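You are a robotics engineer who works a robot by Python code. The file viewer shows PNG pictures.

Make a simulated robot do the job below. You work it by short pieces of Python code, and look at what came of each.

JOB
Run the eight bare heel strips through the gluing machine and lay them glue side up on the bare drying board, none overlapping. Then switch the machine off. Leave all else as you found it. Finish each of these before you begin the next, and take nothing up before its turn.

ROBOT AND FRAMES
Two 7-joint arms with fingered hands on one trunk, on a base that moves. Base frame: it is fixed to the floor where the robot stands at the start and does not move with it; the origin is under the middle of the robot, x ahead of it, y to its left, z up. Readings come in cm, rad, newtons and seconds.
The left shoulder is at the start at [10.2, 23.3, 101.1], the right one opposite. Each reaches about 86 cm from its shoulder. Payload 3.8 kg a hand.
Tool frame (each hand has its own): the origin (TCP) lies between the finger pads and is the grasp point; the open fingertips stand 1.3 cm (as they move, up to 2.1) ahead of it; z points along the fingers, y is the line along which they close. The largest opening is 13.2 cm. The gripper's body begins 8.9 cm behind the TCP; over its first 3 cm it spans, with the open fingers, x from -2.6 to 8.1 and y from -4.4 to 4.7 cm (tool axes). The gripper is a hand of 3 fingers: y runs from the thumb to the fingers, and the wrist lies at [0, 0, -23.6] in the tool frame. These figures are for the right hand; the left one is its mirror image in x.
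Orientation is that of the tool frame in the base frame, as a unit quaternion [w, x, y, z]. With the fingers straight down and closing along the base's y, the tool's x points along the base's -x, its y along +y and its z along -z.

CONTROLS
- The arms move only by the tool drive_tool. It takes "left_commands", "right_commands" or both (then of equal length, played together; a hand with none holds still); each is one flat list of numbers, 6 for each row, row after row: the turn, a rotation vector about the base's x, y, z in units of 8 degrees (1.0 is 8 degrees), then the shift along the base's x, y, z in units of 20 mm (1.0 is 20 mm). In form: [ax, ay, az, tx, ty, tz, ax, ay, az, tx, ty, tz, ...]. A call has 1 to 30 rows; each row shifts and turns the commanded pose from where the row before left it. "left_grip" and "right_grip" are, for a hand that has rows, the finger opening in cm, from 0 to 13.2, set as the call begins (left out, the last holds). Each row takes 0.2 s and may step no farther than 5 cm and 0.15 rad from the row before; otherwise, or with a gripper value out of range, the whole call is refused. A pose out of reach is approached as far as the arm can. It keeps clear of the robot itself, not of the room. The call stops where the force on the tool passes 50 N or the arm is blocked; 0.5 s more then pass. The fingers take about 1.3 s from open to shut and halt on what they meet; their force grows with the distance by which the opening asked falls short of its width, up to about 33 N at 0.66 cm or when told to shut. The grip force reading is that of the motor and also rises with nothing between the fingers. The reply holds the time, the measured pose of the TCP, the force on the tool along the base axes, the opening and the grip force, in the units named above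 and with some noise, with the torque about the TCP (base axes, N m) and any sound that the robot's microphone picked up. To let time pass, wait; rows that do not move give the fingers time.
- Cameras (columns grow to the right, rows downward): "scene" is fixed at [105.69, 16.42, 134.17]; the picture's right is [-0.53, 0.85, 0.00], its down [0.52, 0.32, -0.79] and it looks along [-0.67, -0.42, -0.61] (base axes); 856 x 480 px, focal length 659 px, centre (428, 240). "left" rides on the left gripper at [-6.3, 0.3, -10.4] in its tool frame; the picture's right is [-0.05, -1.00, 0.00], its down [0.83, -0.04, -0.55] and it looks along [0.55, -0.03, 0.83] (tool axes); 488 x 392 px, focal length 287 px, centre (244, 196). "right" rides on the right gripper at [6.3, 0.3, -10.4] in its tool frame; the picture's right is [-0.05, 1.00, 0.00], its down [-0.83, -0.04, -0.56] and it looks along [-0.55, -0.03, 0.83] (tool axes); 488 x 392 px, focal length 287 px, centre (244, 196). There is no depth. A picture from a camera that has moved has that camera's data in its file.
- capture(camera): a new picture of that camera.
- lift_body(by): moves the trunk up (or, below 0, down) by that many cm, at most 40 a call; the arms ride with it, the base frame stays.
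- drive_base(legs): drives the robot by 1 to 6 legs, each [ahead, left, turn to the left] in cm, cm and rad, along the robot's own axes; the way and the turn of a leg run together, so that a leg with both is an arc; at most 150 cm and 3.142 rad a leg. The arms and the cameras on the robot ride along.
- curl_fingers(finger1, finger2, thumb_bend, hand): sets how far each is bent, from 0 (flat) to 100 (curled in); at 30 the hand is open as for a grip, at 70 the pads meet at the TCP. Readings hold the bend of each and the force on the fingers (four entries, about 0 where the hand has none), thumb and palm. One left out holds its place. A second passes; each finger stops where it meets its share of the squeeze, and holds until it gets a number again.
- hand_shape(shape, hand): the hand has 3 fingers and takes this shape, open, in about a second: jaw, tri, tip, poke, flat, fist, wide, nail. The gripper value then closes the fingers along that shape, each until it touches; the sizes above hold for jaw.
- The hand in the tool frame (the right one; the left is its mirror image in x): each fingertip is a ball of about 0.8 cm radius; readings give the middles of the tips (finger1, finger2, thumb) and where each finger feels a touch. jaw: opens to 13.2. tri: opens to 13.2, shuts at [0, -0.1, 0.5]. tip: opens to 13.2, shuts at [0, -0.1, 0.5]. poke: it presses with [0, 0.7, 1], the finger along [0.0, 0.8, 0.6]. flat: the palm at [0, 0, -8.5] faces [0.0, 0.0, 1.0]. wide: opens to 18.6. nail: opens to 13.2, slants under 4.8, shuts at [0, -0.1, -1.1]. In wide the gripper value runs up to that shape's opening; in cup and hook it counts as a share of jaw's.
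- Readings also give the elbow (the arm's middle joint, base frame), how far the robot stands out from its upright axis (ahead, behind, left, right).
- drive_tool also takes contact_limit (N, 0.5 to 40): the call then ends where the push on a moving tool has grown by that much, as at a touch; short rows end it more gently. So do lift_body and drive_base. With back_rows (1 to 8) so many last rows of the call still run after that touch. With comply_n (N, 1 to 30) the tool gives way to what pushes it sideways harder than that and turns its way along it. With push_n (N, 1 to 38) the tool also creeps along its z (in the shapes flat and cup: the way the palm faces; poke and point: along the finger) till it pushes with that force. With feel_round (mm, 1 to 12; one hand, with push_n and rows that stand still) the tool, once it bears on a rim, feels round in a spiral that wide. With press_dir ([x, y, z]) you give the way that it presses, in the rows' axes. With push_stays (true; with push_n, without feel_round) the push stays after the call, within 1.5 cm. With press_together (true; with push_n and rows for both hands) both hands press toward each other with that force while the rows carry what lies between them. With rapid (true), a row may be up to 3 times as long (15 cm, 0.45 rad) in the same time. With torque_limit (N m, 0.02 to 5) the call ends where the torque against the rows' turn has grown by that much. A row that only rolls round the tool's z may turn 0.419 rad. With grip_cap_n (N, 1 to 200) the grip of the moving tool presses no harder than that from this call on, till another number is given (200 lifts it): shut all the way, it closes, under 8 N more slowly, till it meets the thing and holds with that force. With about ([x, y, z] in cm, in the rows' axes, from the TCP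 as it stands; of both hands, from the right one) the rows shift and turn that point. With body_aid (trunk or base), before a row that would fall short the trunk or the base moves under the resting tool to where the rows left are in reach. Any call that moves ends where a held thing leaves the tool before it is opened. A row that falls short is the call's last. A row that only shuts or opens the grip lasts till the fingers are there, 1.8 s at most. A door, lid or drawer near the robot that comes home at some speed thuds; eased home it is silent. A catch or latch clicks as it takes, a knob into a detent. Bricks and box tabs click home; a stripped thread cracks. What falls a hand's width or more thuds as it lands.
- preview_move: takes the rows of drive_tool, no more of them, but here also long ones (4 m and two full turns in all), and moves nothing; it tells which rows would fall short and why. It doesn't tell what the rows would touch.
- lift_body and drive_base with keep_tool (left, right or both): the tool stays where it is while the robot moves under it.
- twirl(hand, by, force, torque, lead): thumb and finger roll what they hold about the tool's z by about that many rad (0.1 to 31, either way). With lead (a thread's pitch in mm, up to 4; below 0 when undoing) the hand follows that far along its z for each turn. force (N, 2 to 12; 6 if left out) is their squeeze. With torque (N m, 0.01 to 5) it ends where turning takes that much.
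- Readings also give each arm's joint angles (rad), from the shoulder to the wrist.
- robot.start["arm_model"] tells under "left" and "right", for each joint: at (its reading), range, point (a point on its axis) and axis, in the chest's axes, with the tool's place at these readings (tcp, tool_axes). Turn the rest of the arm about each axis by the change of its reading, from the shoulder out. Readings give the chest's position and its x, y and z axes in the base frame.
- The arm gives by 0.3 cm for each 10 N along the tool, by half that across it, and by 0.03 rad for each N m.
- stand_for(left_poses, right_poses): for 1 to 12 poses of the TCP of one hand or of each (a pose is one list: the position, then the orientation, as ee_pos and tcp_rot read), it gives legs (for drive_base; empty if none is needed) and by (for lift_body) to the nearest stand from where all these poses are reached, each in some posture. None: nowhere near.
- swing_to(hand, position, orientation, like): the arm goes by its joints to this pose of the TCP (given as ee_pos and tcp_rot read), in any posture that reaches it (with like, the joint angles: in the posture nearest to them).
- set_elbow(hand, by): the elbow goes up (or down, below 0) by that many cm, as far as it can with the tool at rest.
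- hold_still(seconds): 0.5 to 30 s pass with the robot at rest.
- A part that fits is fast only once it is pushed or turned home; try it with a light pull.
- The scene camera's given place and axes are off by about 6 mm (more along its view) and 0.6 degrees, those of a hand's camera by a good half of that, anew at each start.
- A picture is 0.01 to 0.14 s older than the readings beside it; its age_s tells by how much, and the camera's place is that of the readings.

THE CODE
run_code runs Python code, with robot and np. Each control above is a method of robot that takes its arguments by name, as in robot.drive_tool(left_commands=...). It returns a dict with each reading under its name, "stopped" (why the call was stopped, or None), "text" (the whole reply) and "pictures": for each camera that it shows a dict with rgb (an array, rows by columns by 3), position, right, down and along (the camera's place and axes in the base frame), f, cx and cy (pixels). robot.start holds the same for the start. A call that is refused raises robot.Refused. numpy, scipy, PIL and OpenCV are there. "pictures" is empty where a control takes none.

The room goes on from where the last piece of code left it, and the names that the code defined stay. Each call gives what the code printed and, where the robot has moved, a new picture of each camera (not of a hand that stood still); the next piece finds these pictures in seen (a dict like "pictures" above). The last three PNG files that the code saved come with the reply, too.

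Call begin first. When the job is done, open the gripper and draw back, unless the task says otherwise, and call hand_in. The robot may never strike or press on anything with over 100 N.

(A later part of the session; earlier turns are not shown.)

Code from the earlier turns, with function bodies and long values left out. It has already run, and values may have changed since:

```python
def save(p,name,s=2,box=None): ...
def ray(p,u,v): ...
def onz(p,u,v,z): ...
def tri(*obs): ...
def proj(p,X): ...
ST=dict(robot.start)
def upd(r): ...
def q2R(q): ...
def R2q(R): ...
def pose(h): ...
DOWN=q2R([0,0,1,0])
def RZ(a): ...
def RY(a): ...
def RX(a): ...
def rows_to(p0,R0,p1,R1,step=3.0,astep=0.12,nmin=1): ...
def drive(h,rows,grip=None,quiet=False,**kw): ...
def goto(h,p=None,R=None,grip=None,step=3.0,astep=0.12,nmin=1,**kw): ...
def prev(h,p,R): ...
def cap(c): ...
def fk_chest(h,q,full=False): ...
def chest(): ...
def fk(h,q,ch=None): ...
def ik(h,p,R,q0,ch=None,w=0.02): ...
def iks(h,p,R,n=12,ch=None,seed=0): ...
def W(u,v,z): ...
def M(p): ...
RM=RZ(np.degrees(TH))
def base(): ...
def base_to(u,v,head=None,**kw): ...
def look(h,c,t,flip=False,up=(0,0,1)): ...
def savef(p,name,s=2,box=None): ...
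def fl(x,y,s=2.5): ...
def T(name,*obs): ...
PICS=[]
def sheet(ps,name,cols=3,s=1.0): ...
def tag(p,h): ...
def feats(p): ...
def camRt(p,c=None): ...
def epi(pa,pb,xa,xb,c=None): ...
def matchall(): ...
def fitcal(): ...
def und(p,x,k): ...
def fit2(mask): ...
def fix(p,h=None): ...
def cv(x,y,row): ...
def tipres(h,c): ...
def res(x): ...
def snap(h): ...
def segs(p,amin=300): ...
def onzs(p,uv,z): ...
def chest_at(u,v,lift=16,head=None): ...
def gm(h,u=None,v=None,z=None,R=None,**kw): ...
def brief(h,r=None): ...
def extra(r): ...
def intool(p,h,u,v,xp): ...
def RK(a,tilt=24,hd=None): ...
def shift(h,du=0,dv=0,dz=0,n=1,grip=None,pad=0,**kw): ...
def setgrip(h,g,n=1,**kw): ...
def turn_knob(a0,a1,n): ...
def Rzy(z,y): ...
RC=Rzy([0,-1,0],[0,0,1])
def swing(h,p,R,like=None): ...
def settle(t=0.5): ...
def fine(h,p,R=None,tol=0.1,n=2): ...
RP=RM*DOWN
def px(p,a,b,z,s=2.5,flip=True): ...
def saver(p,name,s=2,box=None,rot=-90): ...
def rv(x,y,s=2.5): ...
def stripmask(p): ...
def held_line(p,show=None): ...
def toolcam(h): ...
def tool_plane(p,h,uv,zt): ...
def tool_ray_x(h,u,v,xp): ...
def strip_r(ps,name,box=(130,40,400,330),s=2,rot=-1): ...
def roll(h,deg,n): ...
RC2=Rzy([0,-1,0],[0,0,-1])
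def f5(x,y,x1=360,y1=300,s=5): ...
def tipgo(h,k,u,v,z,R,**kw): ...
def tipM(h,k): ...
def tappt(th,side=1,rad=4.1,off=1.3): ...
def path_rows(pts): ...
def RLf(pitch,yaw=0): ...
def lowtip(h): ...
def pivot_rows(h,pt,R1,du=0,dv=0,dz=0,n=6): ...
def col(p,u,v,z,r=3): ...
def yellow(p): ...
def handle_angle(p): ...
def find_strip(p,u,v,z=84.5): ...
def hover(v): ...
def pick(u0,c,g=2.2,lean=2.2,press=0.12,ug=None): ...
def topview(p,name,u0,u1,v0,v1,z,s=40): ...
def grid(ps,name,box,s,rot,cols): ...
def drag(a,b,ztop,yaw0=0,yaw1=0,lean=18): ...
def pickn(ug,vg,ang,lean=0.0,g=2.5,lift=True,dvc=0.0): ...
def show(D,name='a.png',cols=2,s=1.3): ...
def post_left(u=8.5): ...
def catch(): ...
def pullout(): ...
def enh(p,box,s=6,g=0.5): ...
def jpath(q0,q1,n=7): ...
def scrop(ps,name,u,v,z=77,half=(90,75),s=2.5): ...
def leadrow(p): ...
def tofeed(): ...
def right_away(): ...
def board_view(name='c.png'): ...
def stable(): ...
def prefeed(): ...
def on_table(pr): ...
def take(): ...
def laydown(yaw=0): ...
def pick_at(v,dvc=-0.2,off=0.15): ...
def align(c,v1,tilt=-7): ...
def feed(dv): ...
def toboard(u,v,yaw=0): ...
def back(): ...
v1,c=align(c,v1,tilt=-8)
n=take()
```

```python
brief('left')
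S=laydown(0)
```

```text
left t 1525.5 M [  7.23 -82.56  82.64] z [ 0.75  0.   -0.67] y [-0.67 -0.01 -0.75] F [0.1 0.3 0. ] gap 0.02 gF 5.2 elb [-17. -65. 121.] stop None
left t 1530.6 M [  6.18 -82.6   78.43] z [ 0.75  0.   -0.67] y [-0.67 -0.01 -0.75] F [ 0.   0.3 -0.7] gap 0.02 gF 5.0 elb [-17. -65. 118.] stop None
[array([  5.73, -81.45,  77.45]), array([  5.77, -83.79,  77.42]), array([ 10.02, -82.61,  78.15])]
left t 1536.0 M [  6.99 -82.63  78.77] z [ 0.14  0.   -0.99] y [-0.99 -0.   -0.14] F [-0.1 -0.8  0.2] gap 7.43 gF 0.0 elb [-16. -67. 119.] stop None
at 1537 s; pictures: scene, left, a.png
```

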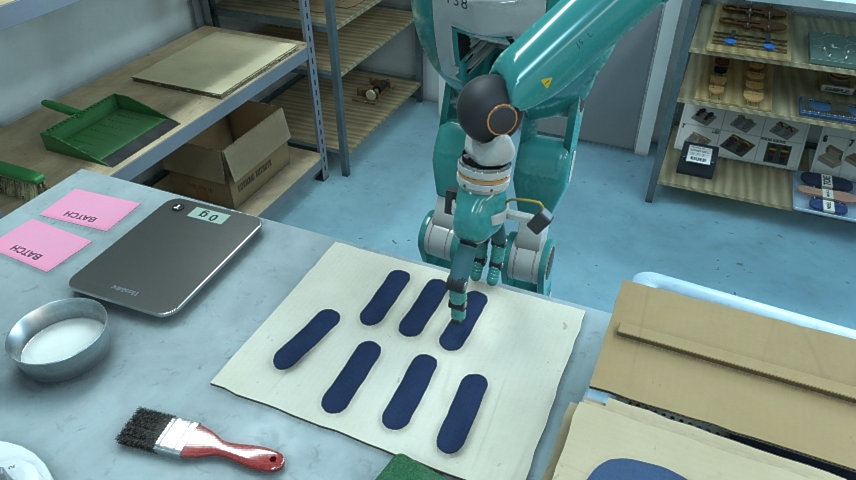

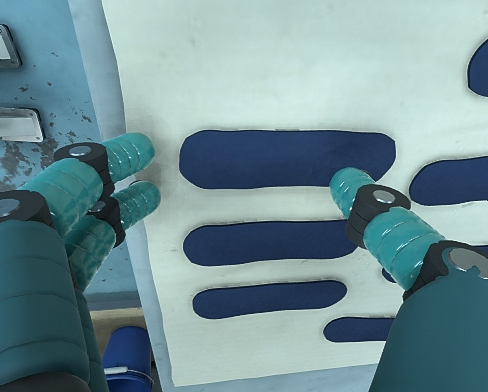

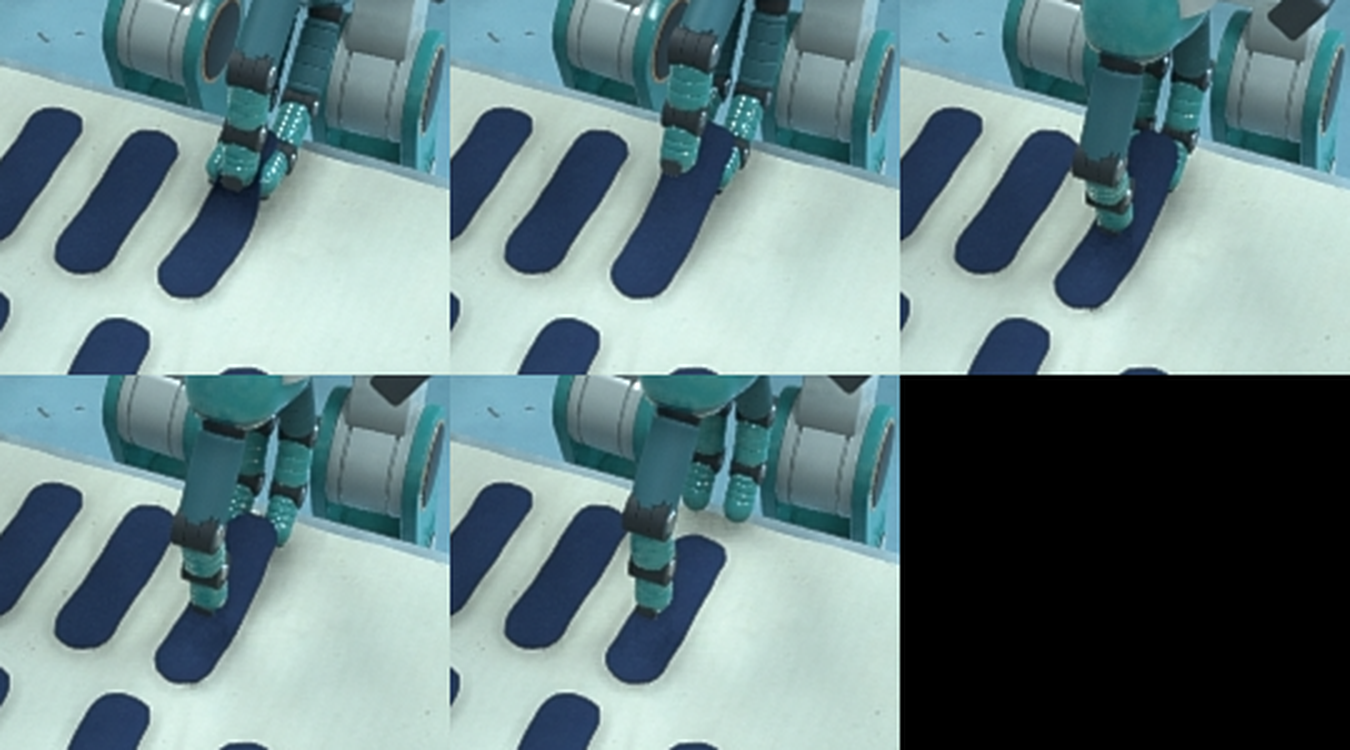

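```python
back()
gm('right',8.3,-26,94,RP,grip=3.8,quiet=True)
u0,c=hover(-25.6);topview(PICS[-1],'a.png',2,21,-37,-17,84.5,s=36)
```

```text
left t 1547.3 M [ -6.92 -67.92 112.91] z [-0. -1. -0.] y [ 0. -0.  1.] F [ 0.9 -0.2  0.2] gap 3.99 gF 0.0 elb [-36. -44. 119.] stop None
   q [1.07, 1.592, -1.035, 1.421, 0.159, 1.471, 1.349]
base [-37.98 -12.89   0.  ] 0.147 stop None t 1555.3
on board: u 4.5..15.3 v -94.4..-91.5
on board: u 4.0..15.0 v -89.0..-86.1
on board: u 4.2..15.0 v -83.5..-80.6
on board: u 15.0..25.8 v -100.1..-96.3
on board: u 17.7..28.7 v -91.8..-88.8
on board: u 17.0..27.8 v -84.9..-81.8
on board: u 17.3..28.2 v -78.6..-75.5
strip u 6.34 17.03 v@8.3 -24.68 ang -15.3 w 2.94 3.1
at 1561 s; pictures: scene, right, left, c.png, a.png
```

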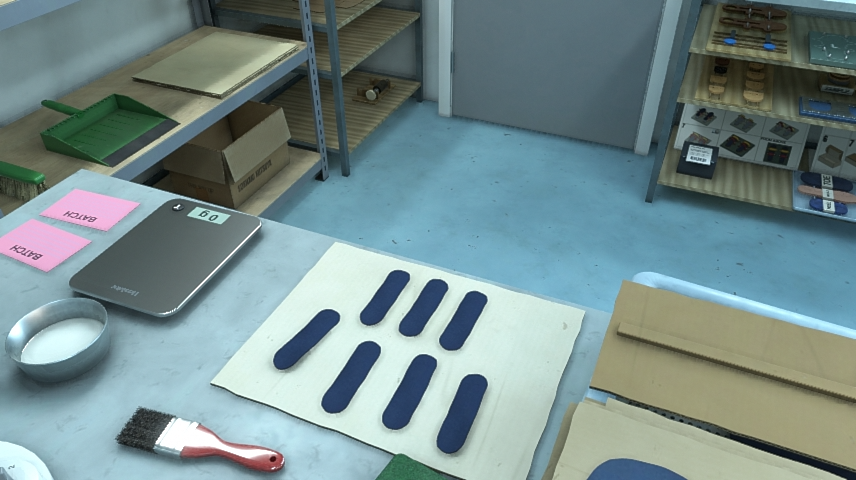

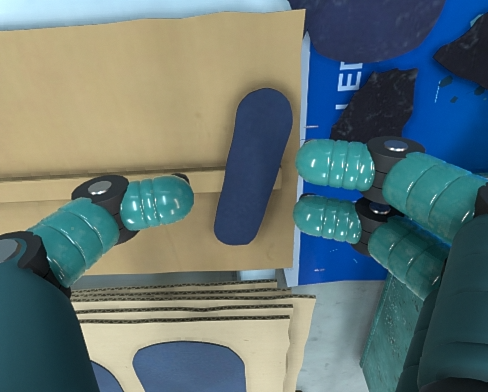

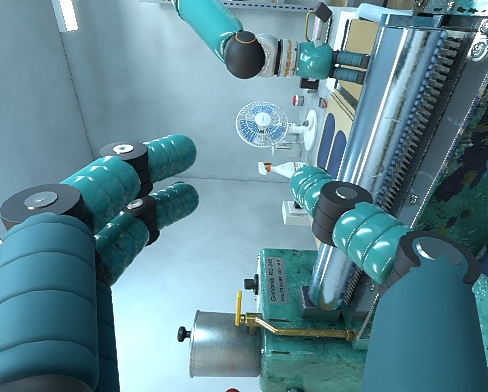

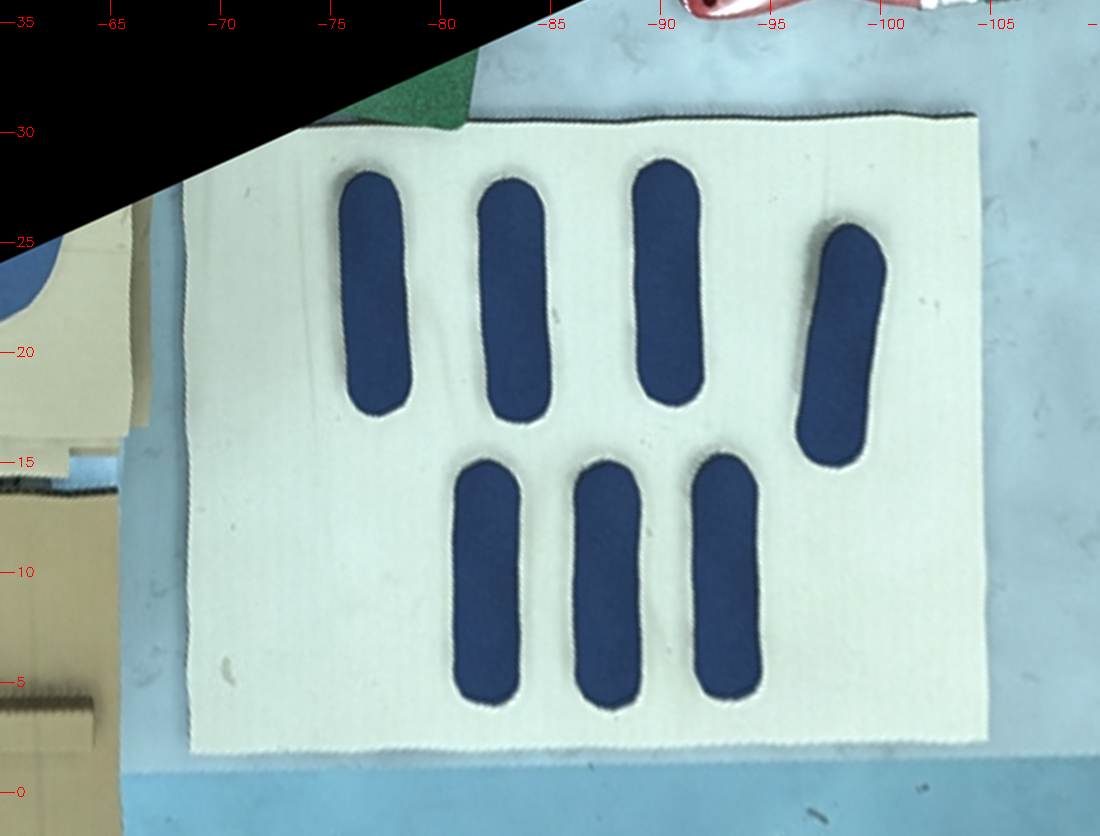

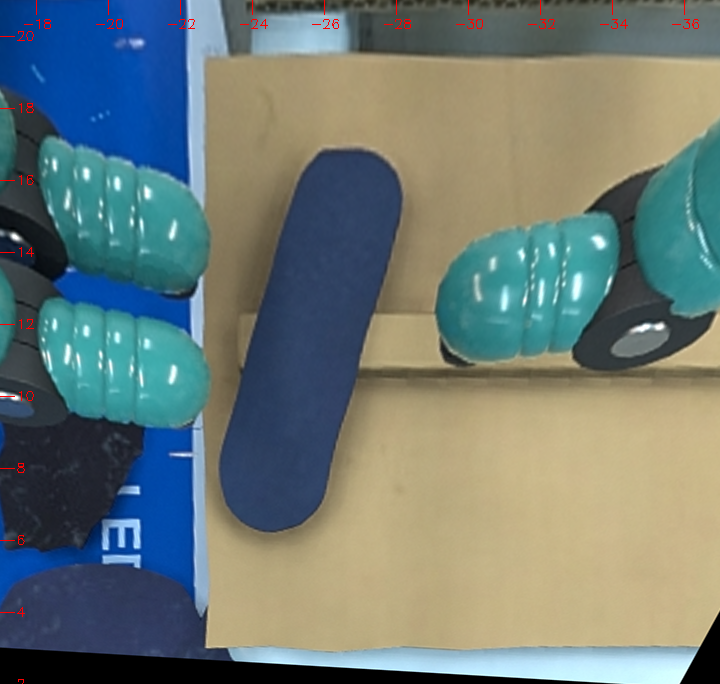

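```python
gm('right',8.3,-32,93,RP,quiet=True)
r=upd(robot.hand_shape(shape='jaw',hand='right'))
r=drive('right',[[0]*6]*5,grip=4.0,quiet=True);settle();print(ST['right_finger_gap'])
D=drag((11.5,-25.6),(11.4,-31.0),84.8,yaw0=-7,yaw1=8)
gm('right',8.3,-31,91,RP,quiet=True)
r=upd(robot.hand_shape(shape='nail',hand='right'))
r=drive('right',[[0]*6]*6,grip=3.8,quiet=True)
u0,c=hover(-31);topview(PICS[-1],'a.png',2,21,-40,-20,84.5,s=36)
```

```text
3.92
   >> stopped in row 8 (right hand): the force on the tool changed by as much as was asked; the commanded pose now lies on the row's line, as far along as the tool got
right t 1573.5 M [ 12.03 -23.29  86.88] z [ 0.04  0.31 -0.95] y [0.12 0.94 0.31] F [-0.3  0.4  0.5] gap 3.92 gF 0.1 elb [ -5. -51. 124.] stop stopped in row 8 (right hand): the force on the tool changed by as much as was asked; the commanded pose now lies on the row's line, as far along as the tool got
pressed at [ 11.66 -25.88  85.66] [0.1, 0.0, 0.0, 0.1, 0.0, 0.0]
right t 1576.4 M [ 11.17 -28.45  87.1 ] z [-0.05  0.31 -0.95] y [-0.13  0.94  0.31] F [-0.2  0.1 -0.1] gap 3.95 gF 0.1 elb [ -7. -55. 123.] stop None
strip u 6.07 17.15 v@8.3 -30.82 ang -2.1 w 2.77 2.95
at 1585 s; pictures: scene, right, a.png
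```

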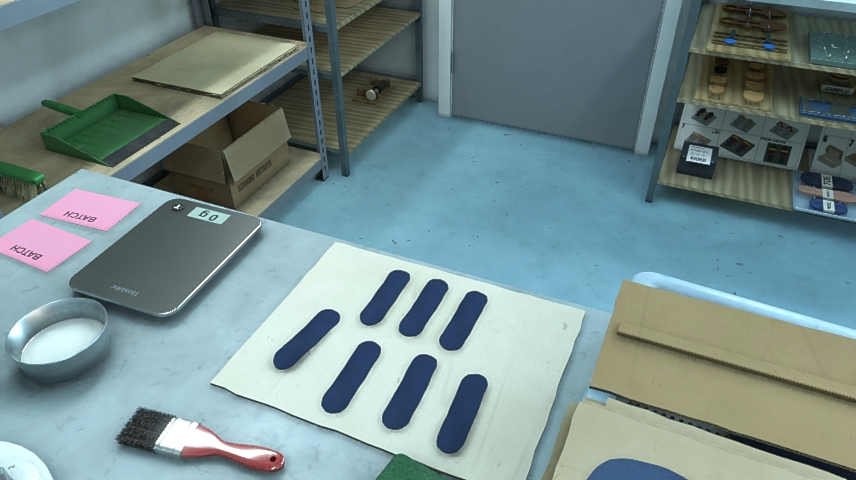

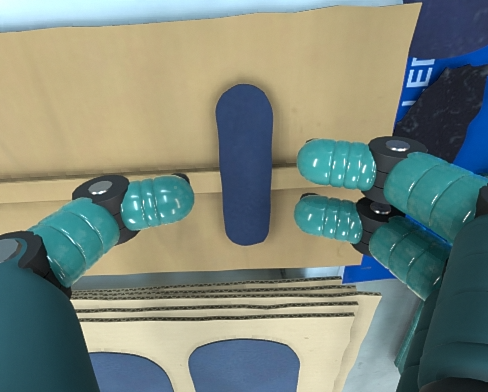

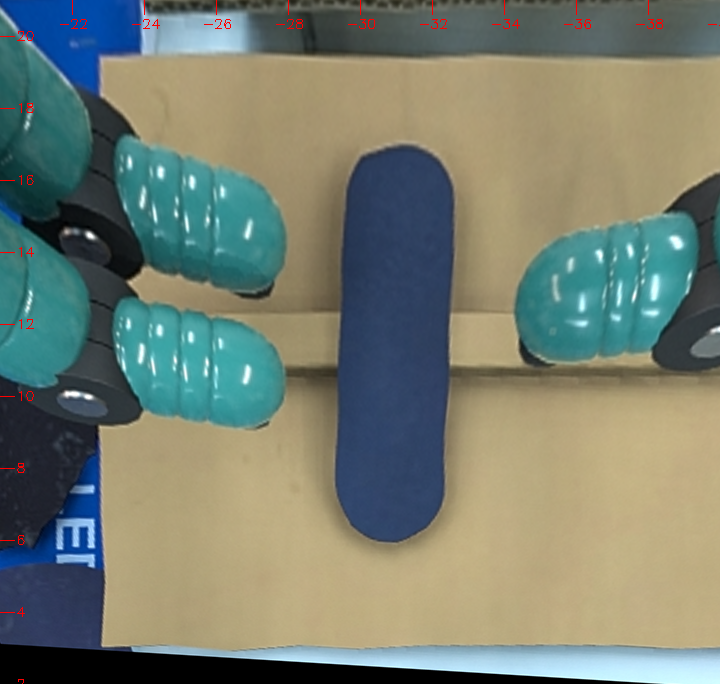

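```python
ang=np.degrees(np.arctan(c[0]));ug=8.8;vg=np.polyval(c,ug)+0.1
D=pickn(ug,vg,ang,g=2.45)
show(D,cols=3,s=1.0);print(leadrow(D[-1]))
print(stable())
```

```text
right t 1590.4 M [  8.79 -30.86  85.77] z [-0.  0. -1.] y [0.03 1.   0.  ] F [1.2 0.4 0.7] gap 3.73 gF 0.0 elb [ -5. -51. 125.] stop None
   >> stopped in row 10 (right hand): the force on the tool changed by as much as was asked; the commanded pose now lies on the row's line, as far along as the tool got
right t 1594.0 M [  8.71 -30.84  83.67] z [-0.  0. -1.] y [0.03 1.   0.  ] F [ 0.1 -1.   0.6] gap 3.76 gF 0.0 elb [ -5. -51. 125.] stop stopped in row 10 (right hand): the force on the tool changed by as much as was asked; the commanded pose now lies on the row's line, as far along as the tool got
right t 1594.5 M [  8.71 -30.86  83.67] z [-0.  0. -1.] y [0.03 1.   0.  ] F [-0.6 -0.8 -0.1] gap 3.85 gF 0.1 elb [ -5. -51. 125.] stop None
[0.3, 0.1, 0.1, 0.0, 0.1, 0.0] [array([  7.59, -28.15,  84.73]), array([  9.91, -28.16,  84.83]), array([  8.7 , -33.66,  84.92])]
right t 1596.2 M [  8.72 -30.85  83.66] z [-0.  0. -1.] y [0.03 1.   0.  ] F [0.3 1.2 0.6] gap 2.29 gF 1.6 elb [ -5. -51. 125.] stop None
[0.0, 0.1, 0.1, 0.0, 0.0, 0.1] [array([  7.49, -29.04,  84.87]), array([  9.99, -29.1 ,  84.86]), array([  8.66, -32.97,  84.96])]
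right t 1598.1 M [  8.66 -30.71  86.79] z [-0.  0. -1.] y [0.03 1.   0.  ] F [ 0.8 -1.2 -0.4] gap 1.93 gF 0.7 elb [ -5. -51. 126.] stop None
((np.float64(226.5), 338), (np.float64(235.3), 111))
lead ((np.float64(226.7), 338), (np.float64(235.2), 111)) ((np.float64(226.2), 337), (np.float64(235.3), 112)) 1.93
True
at 1601 s; pictures: scene, right, a.png
```

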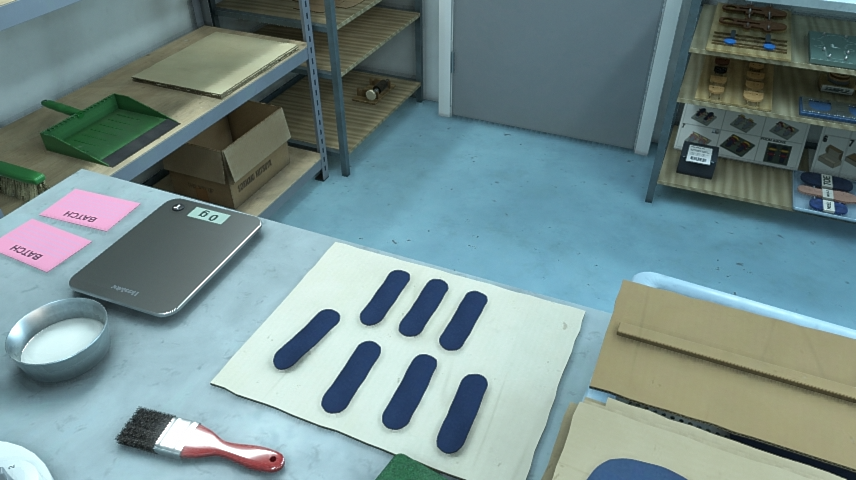

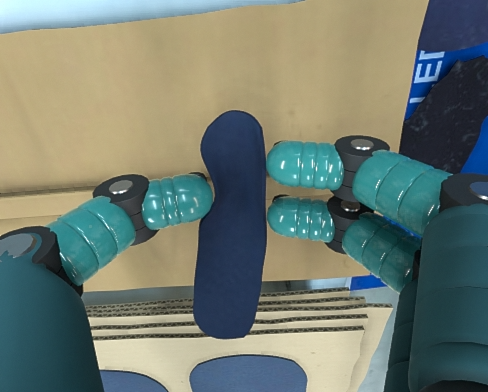

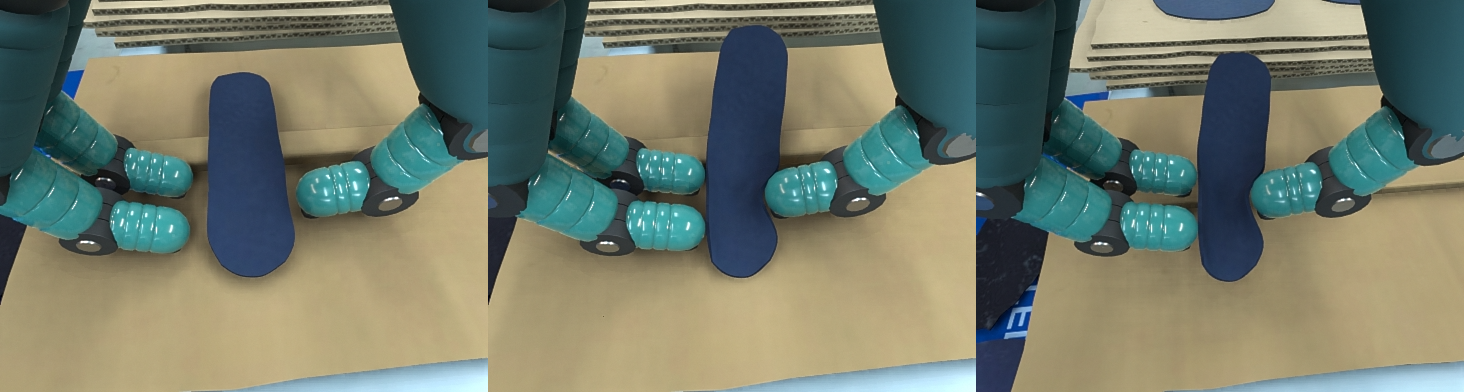

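```python
gm('right',z=108,quiet=True)
RF=RM*RX(-7)*RZ(96)*DOWN
gm('right',8.3,-13,112,RF,quiet=True)
gm('left',8.5,8,113,RC,quiet=True)
settle()
pr=snap('right');pl=snap('left');print(leadrow(pr));brief('right');brief('left')
savef(pr,'a.png',1.5);saver(pl,'b.png',2)
```

```text
((np.float64(242.4), 327), (np.float64(252.6), 93))
right t 1610.2 M [  8.23 -13.06 111.83] z [-0.   -0.11 -0.99] y [-1.   -0.09  0.01] F [-0.  -0.8  0.1] gap 1.93 gF 0.4 elb [ -4. -38. 134.] stop None
left t 1610.2 M [  8.49   7.98 113.04] z [ 0. -1.  0.] y [0. 0. 1.] F [-0.1  0.1 -0.1] gap 3.99 gF 0.0 elb [-20.  40. 118.] stop None
at 1610 s; pictures: scene, right, left, a.png, b.png
```

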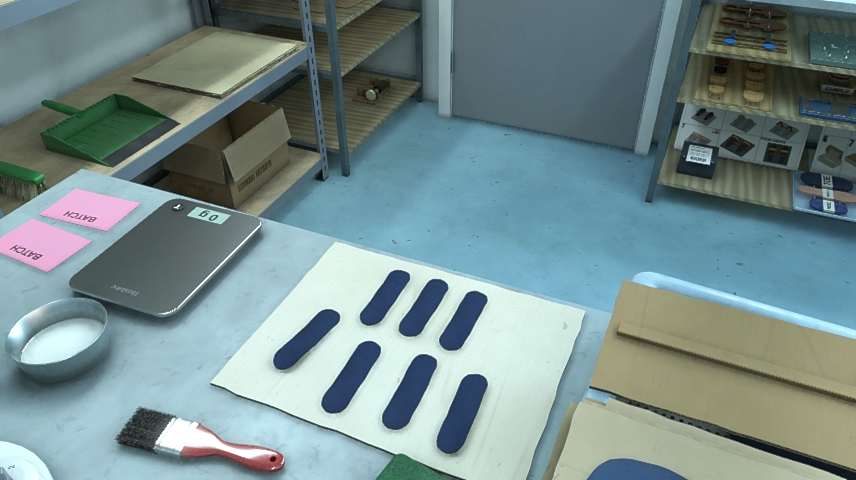

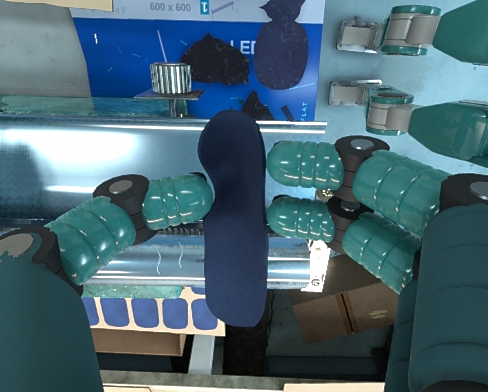

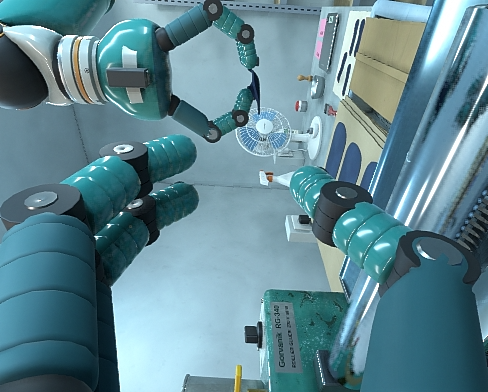

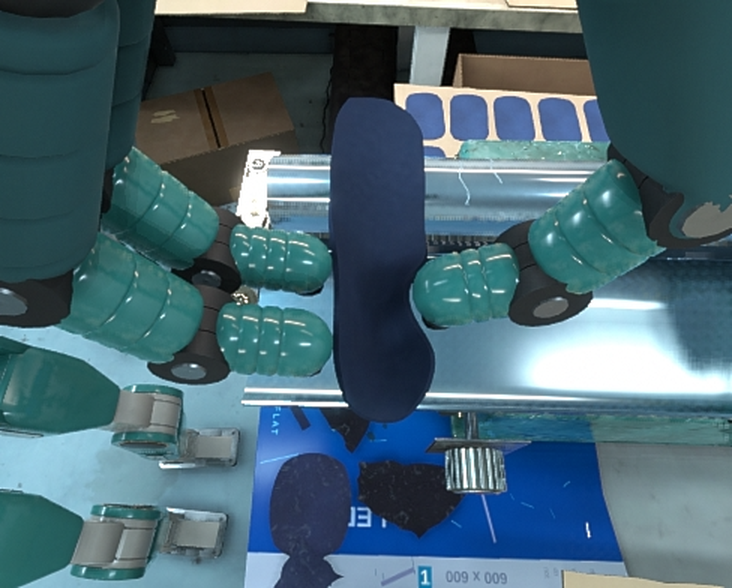

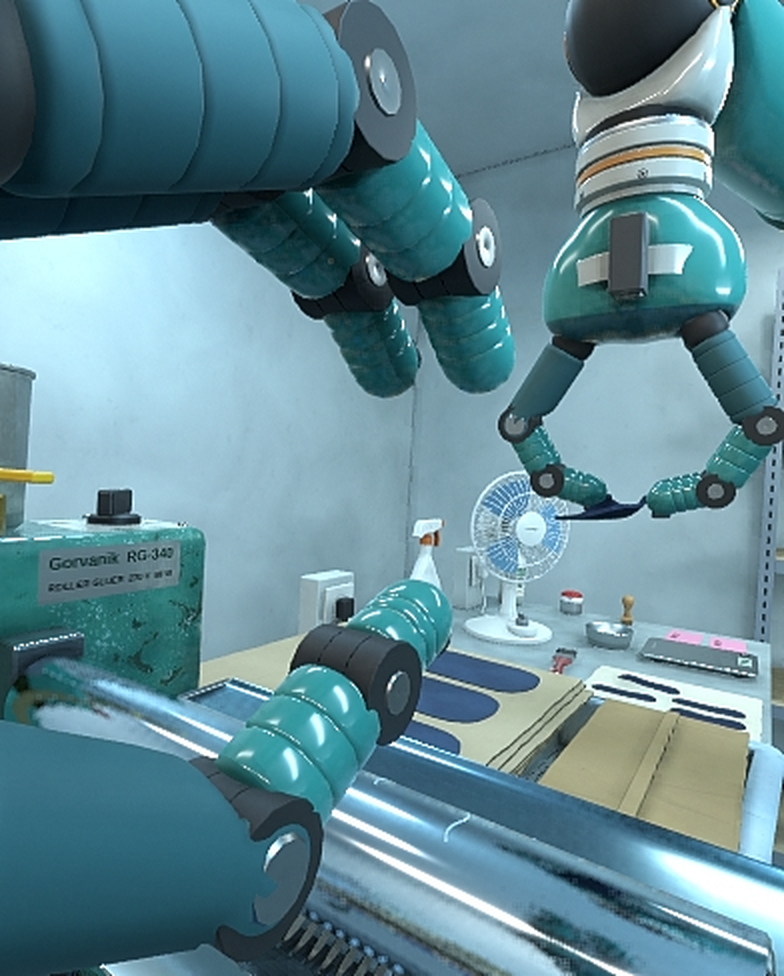

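```python
X=M(T('lead',(pr,238,326),(pl,259,105)))
zs=X[2]+0.15
gm('left',X[0],X[1]+3,zs,RC,quiet=True)
gm('left',X[0],X[1]-2.7,zs,RC,step=1.0,contact_limit=3)
settle()
pr=snap('right');pl=snap('left');savef(pr,'a.png',1.5);saver(pl,'b.png',2)
```

```text
lead [  8.4   -4.16 111.8 ] [0.1, 0.1]
left t 1616.7 M [  8.39  -6.68 111.9 ] z [-0. -1. -0.] y [ 0. -0.  1.] F [ 0.5 -0.9 -0.2] gap 3.99 gF 0.2 elb [-14.  37. 115.] stop None
at 1618 s; pictures: scene, left, a.png, b.png
```

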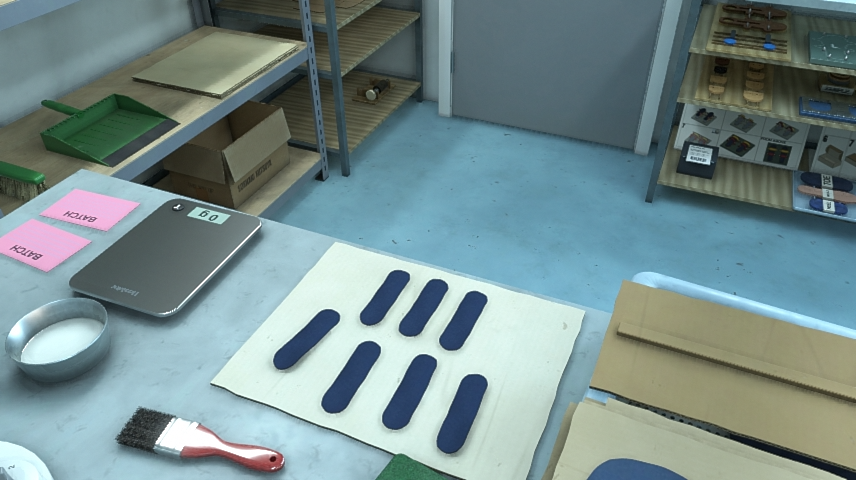

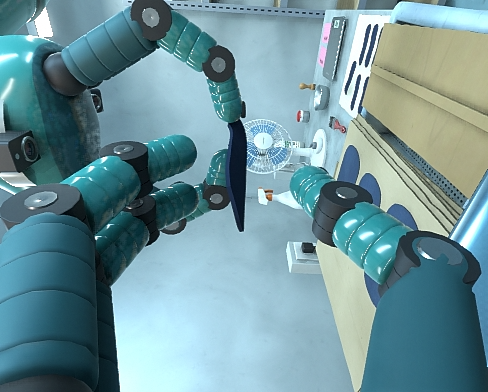

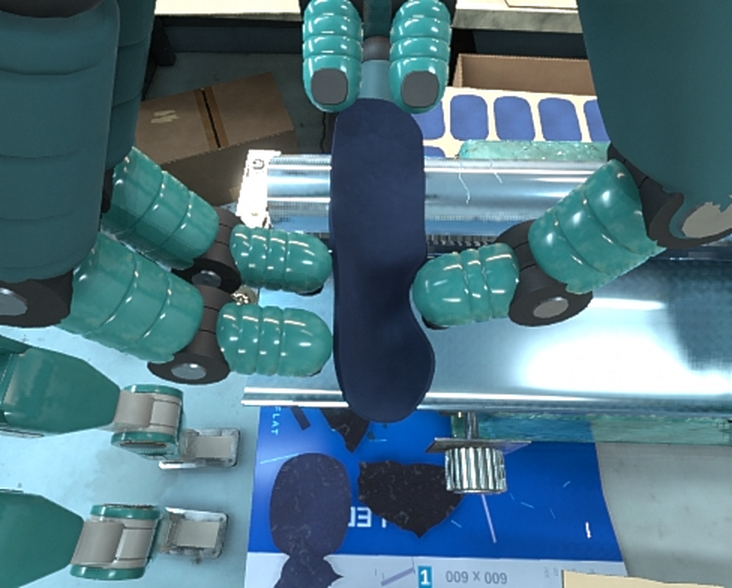

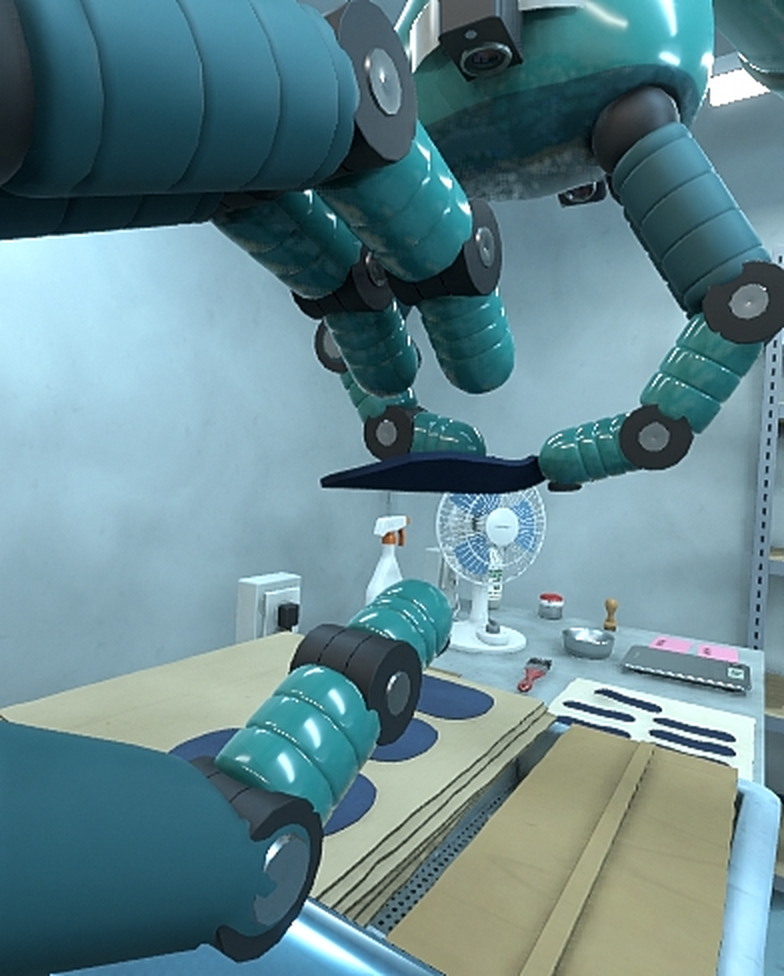

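```python
shift('left',dz=0.15,dv=-0.2,grip=1.6,pad=2,grip_cap_n=3,quiet=True)
drive('left',[[0]*6]*2,grip=0.7,quiet=True)
drive('left',[[0]*6]*3,grip=0,grip_cap_n=5)
pr=snap('right');pl=snap('left');savef(pr,'a.png',1.5);saver(pl,'b.png',2)
```

```text
left t 1623.5 M [  8.12  -6.92 112.04] z [-0. -1. -0.] y [ 0. -0.  1.] F [-0.2  0.5 -0.1] gap 0.01 gF 5.2 elb [-14.  36. 115.] stop None
at 1624 s; pictures: scene, left, a.png, b.png
```

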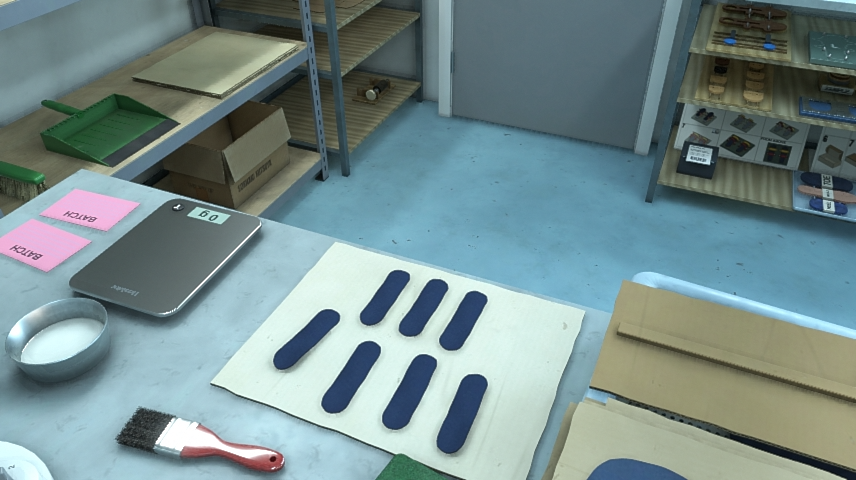

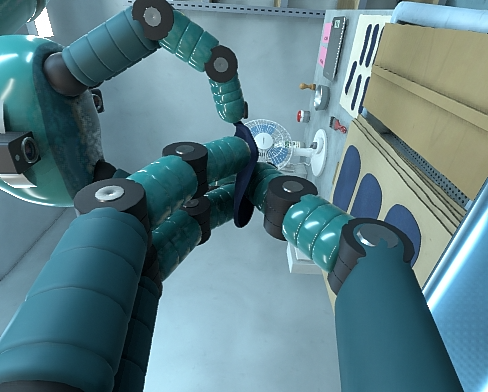

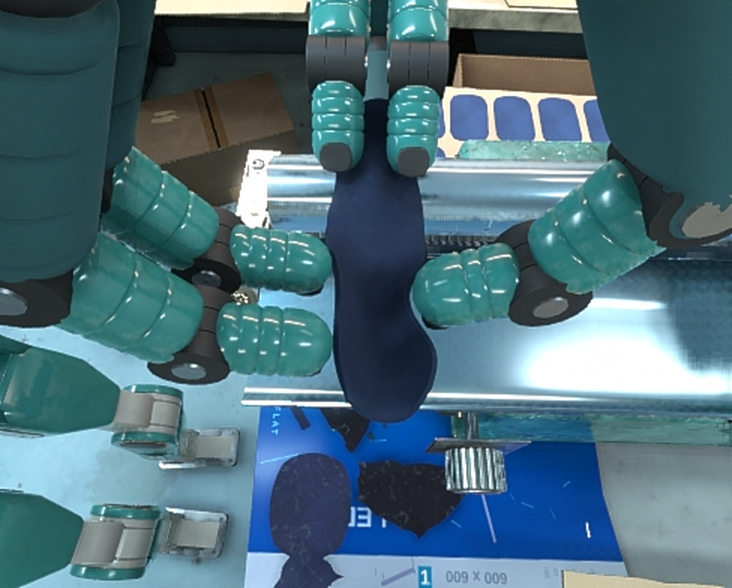

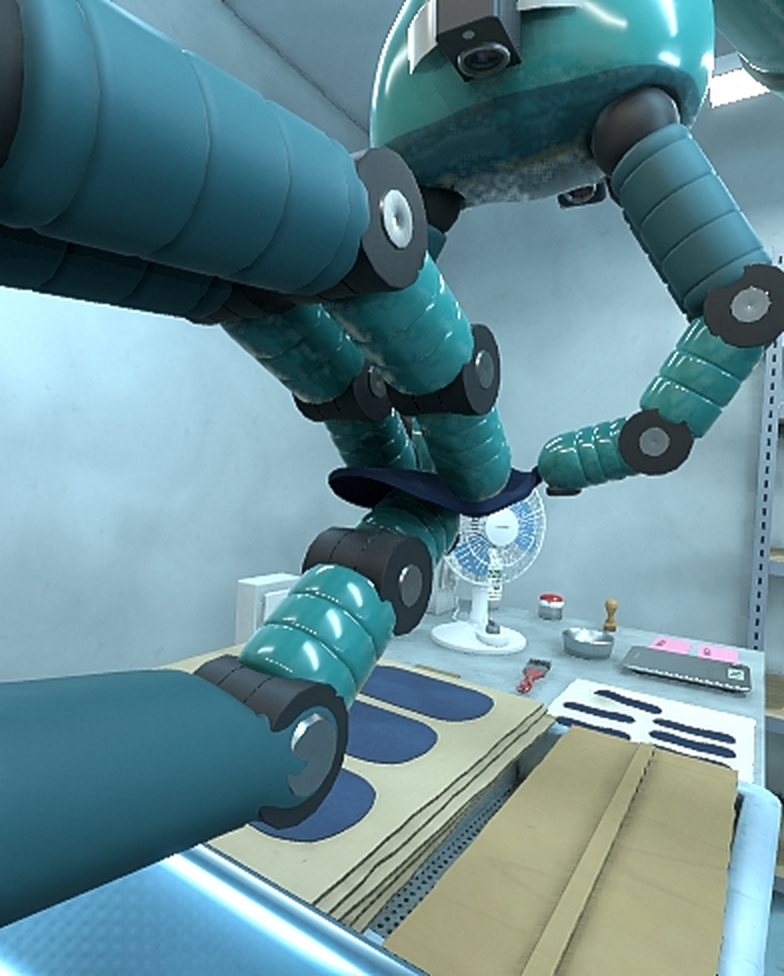

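```python
drive('right',[[0]*6]*3,grip=5,quiet=True,grip_cap_n=200)
shift('right',dv=-4,dz=2.5,n=3,quiet=True)
gm('right',8.3,-25,118,quiet=True)
a=snap('left')
gm('left',8.3,-5,116,RC,quiet=True)
roll('left',180,14);print(ST['left_joint angles'])
gm('left',8.3,-5,112,RC2,quiet=True)
gm('right',8.3,-18,116,RM*RZ(90)*DOWN,quiet=True)
settle()
pr=snap('right');pl=snap('left');savef(pr,'a.png',2);saver(pl,'b.png',2,rot=90);brief('left');brief('right')
```

```text
left t 1634.5 M [  8.22  -5.06 116.06] z [-0.01 -1.    0.  ] y [ 0.01 -0.   -1.  ] F [-0.8  0.6 -0.3] gap 0.01 gF 5.0 elb [-14.  33. 103.] stop None
[0.909, 0.939, -0.279, 1.81, -0.747, 0.986, -0.979]
left t 1637.6 M [  8.29  -5.07 111.93] z [ 0. -1. -0.] y [-0.01  0.   -1.  ] F [ 0.  -0.7  0.9] gap 0.01 gF 5.3 elb [-15.  33. 101.] stop None
right t 1637.6 M [  8.47 -17.73 116.1 ] z [ 0.01 -0.   -1.  ] y [-1.   -0.   -0.01] F [-0.2 -1.2  0.6] gap 4.97 gF 0.0 elb [ -6. -43. 136.] stop None
at 1638 s; pictures: scene, right, left, a.png, b.png
```

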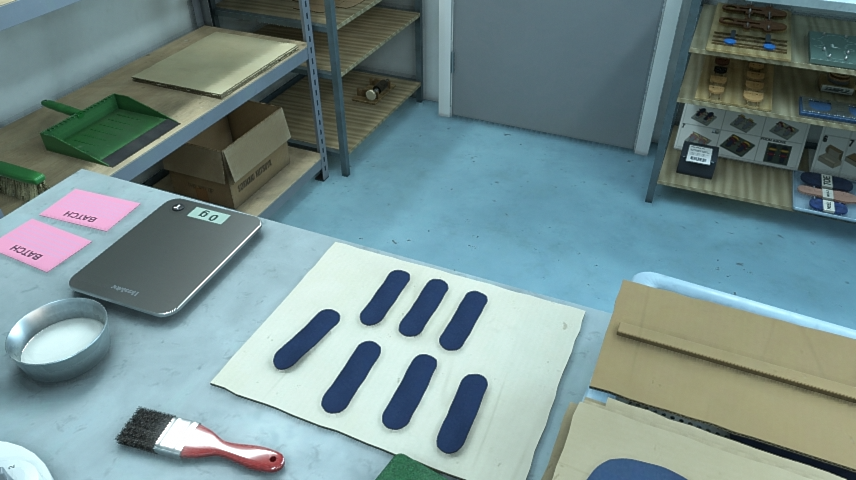

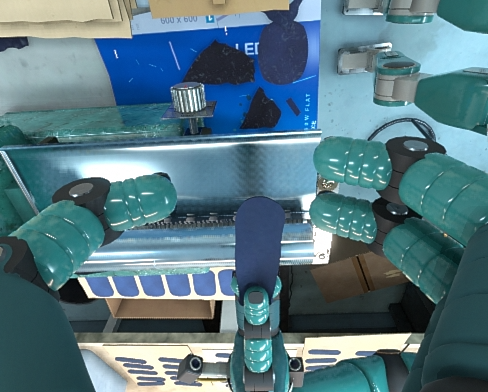

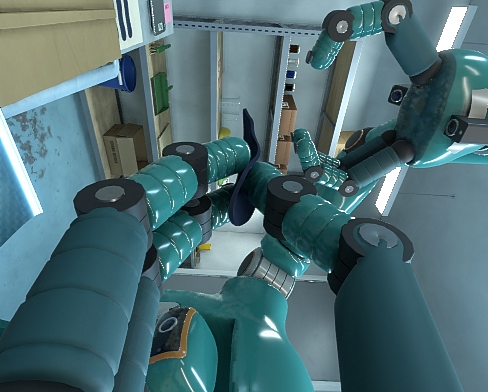

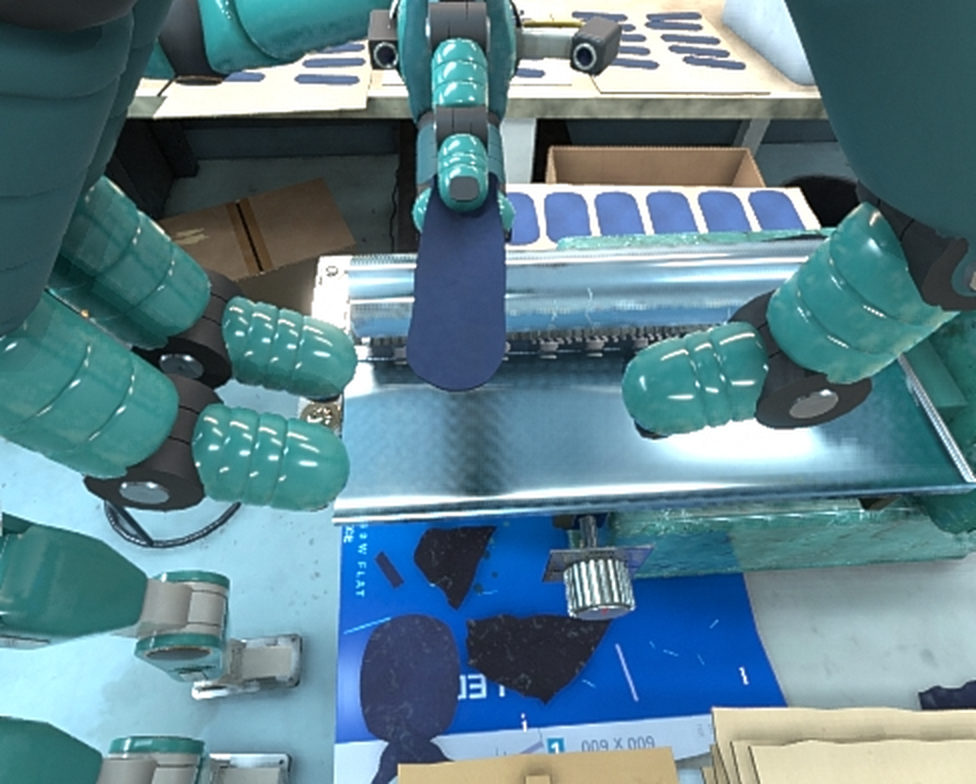

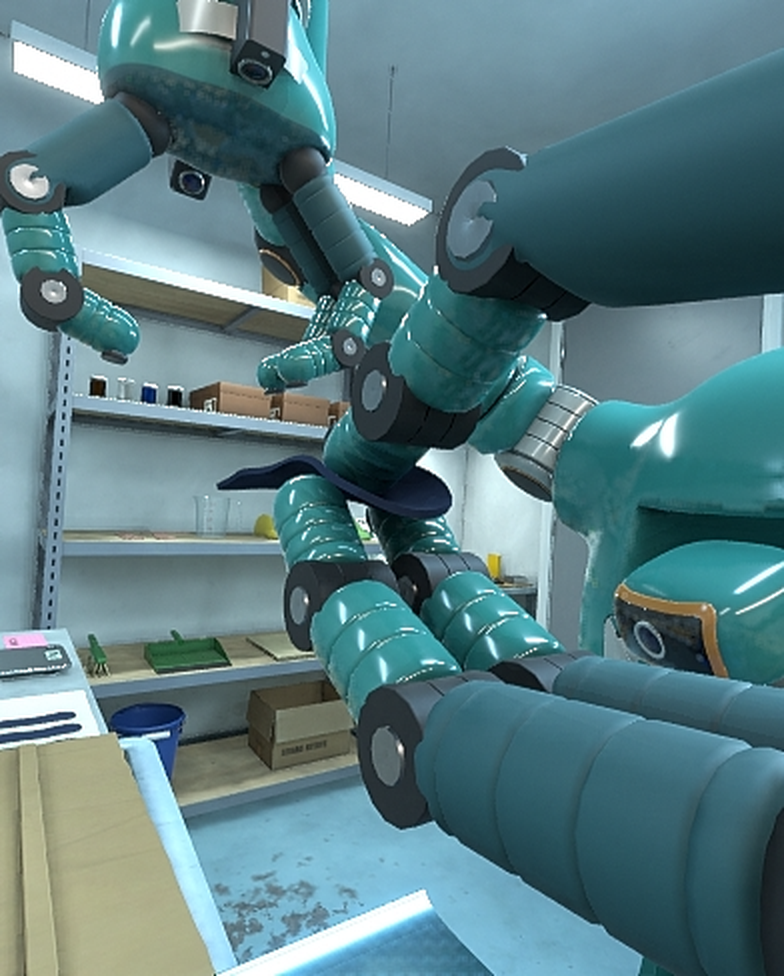

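```python
X=M(T('free',(pr,260,197),(pl,244.5,114)))
RF0=RM*RZ(90)*DOWN
gm('right',X[0]+0.1,X[1]+2.85,115.5,RF0,grip=4.3,quiet=True);settle()
p1=snap('right')
gm('right',X[0]+0.1,X[1]+2.85,X[2]-0.55,RF0,step=0.8,contact_limit=2.5);settle()
pr=snap('right');pl=snap('left');savef(pr,'a.png',2);saver(pl,'b.png',3,rot=90,box=(170,40,330,260));brief('right')
```

```text
free [  8.18 -14.14 112.03] [0.37, 0.37]
right t 1643.7 M [  8.26 -11.37 111.64] z [ 0.  0. -1.] y [-1.   -0.01 -0.  ] F [-0.3  0.3 -0.9] gap 4.22 gF 0.0 elb [ -4. -38. 134.] stop None
right t 1644.3 M [  8.26 -11.37 111.67] z [ 0.  0. -1.] y [-1. -0. -0.] F [-0.3  1.4  0.3] gap 4.22 gF 0.1 elb [ -4. -38. 134.] stop None
at 1645 s; pictures: scene, right, a.png, b.png
```

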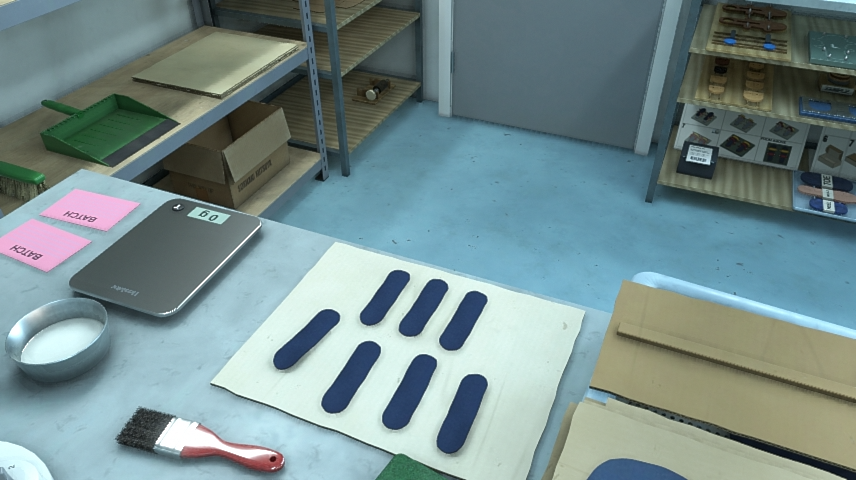

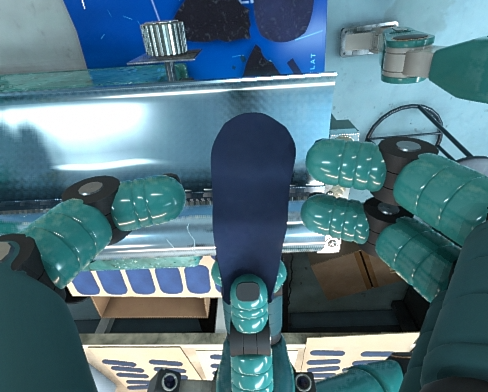

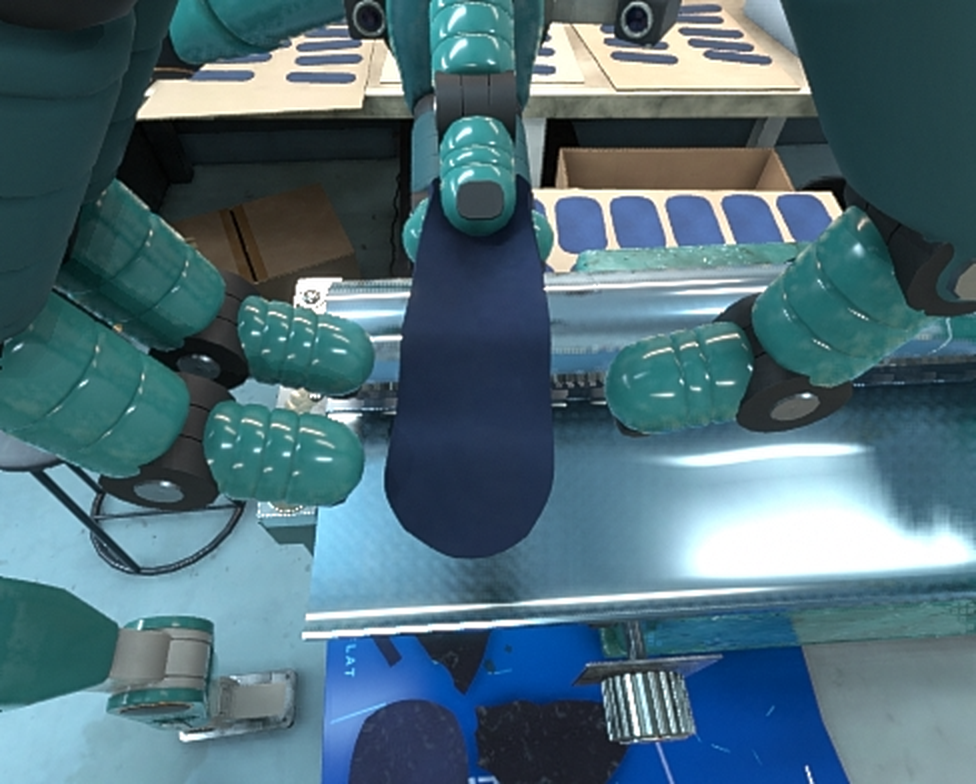

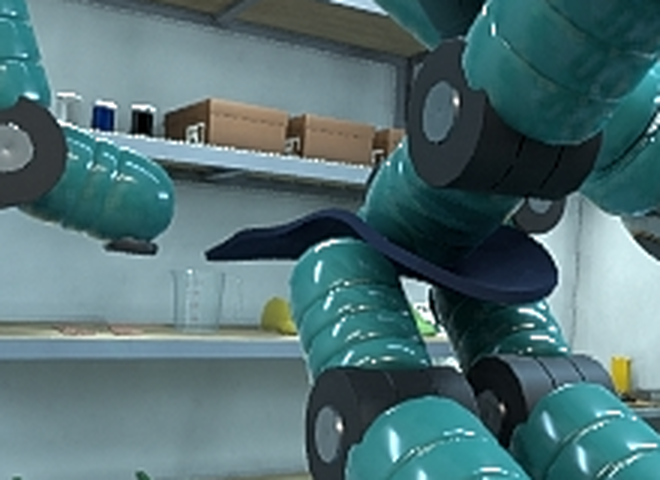

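```python
shift('right',du=-0.22,dz=-0.55,n=2);settle()
D=[snap('right')];E=[snap('left')]
drive('right',[[0]*6]*5,grip=2.45,grip_cap_n=4);settle()
D.append(snap('right'));E.append(snap('left'))
show(D,s=1.5);strip_r(E,'b.png',box=(170,40,330,260),s=3,rot=1);brief('right')
```

```text
right t 1647.9 M [  7.84 -11.4  111.02] z [ 0.  0. -1.] y [-1. -0. -0.] F [0.3 0.8 0. ] gap 4.22 gF 0.0 elb [ -4. -39. 134.] stop None
right t 1650.6 M [  7.85 -11.4  111.03] z [ 0.  0. -1.] y [-1. -0. -0.] F [-0.2 -0.2  0.9] gap 2.09 gF 1.4 elb [ -4. -39. 134.] stop None
right t 1651.2 M [  7.85 -11.4  111.03] z [ 0.  0. -1.] y [-1. -0. -0.] F [-0.2 -0.6 -0.6] gap 2.0 gF 1.1 elb [ -4. -39. 134.] stop None
at 1652 s; pictures: scene, right, a.png, b.png
```

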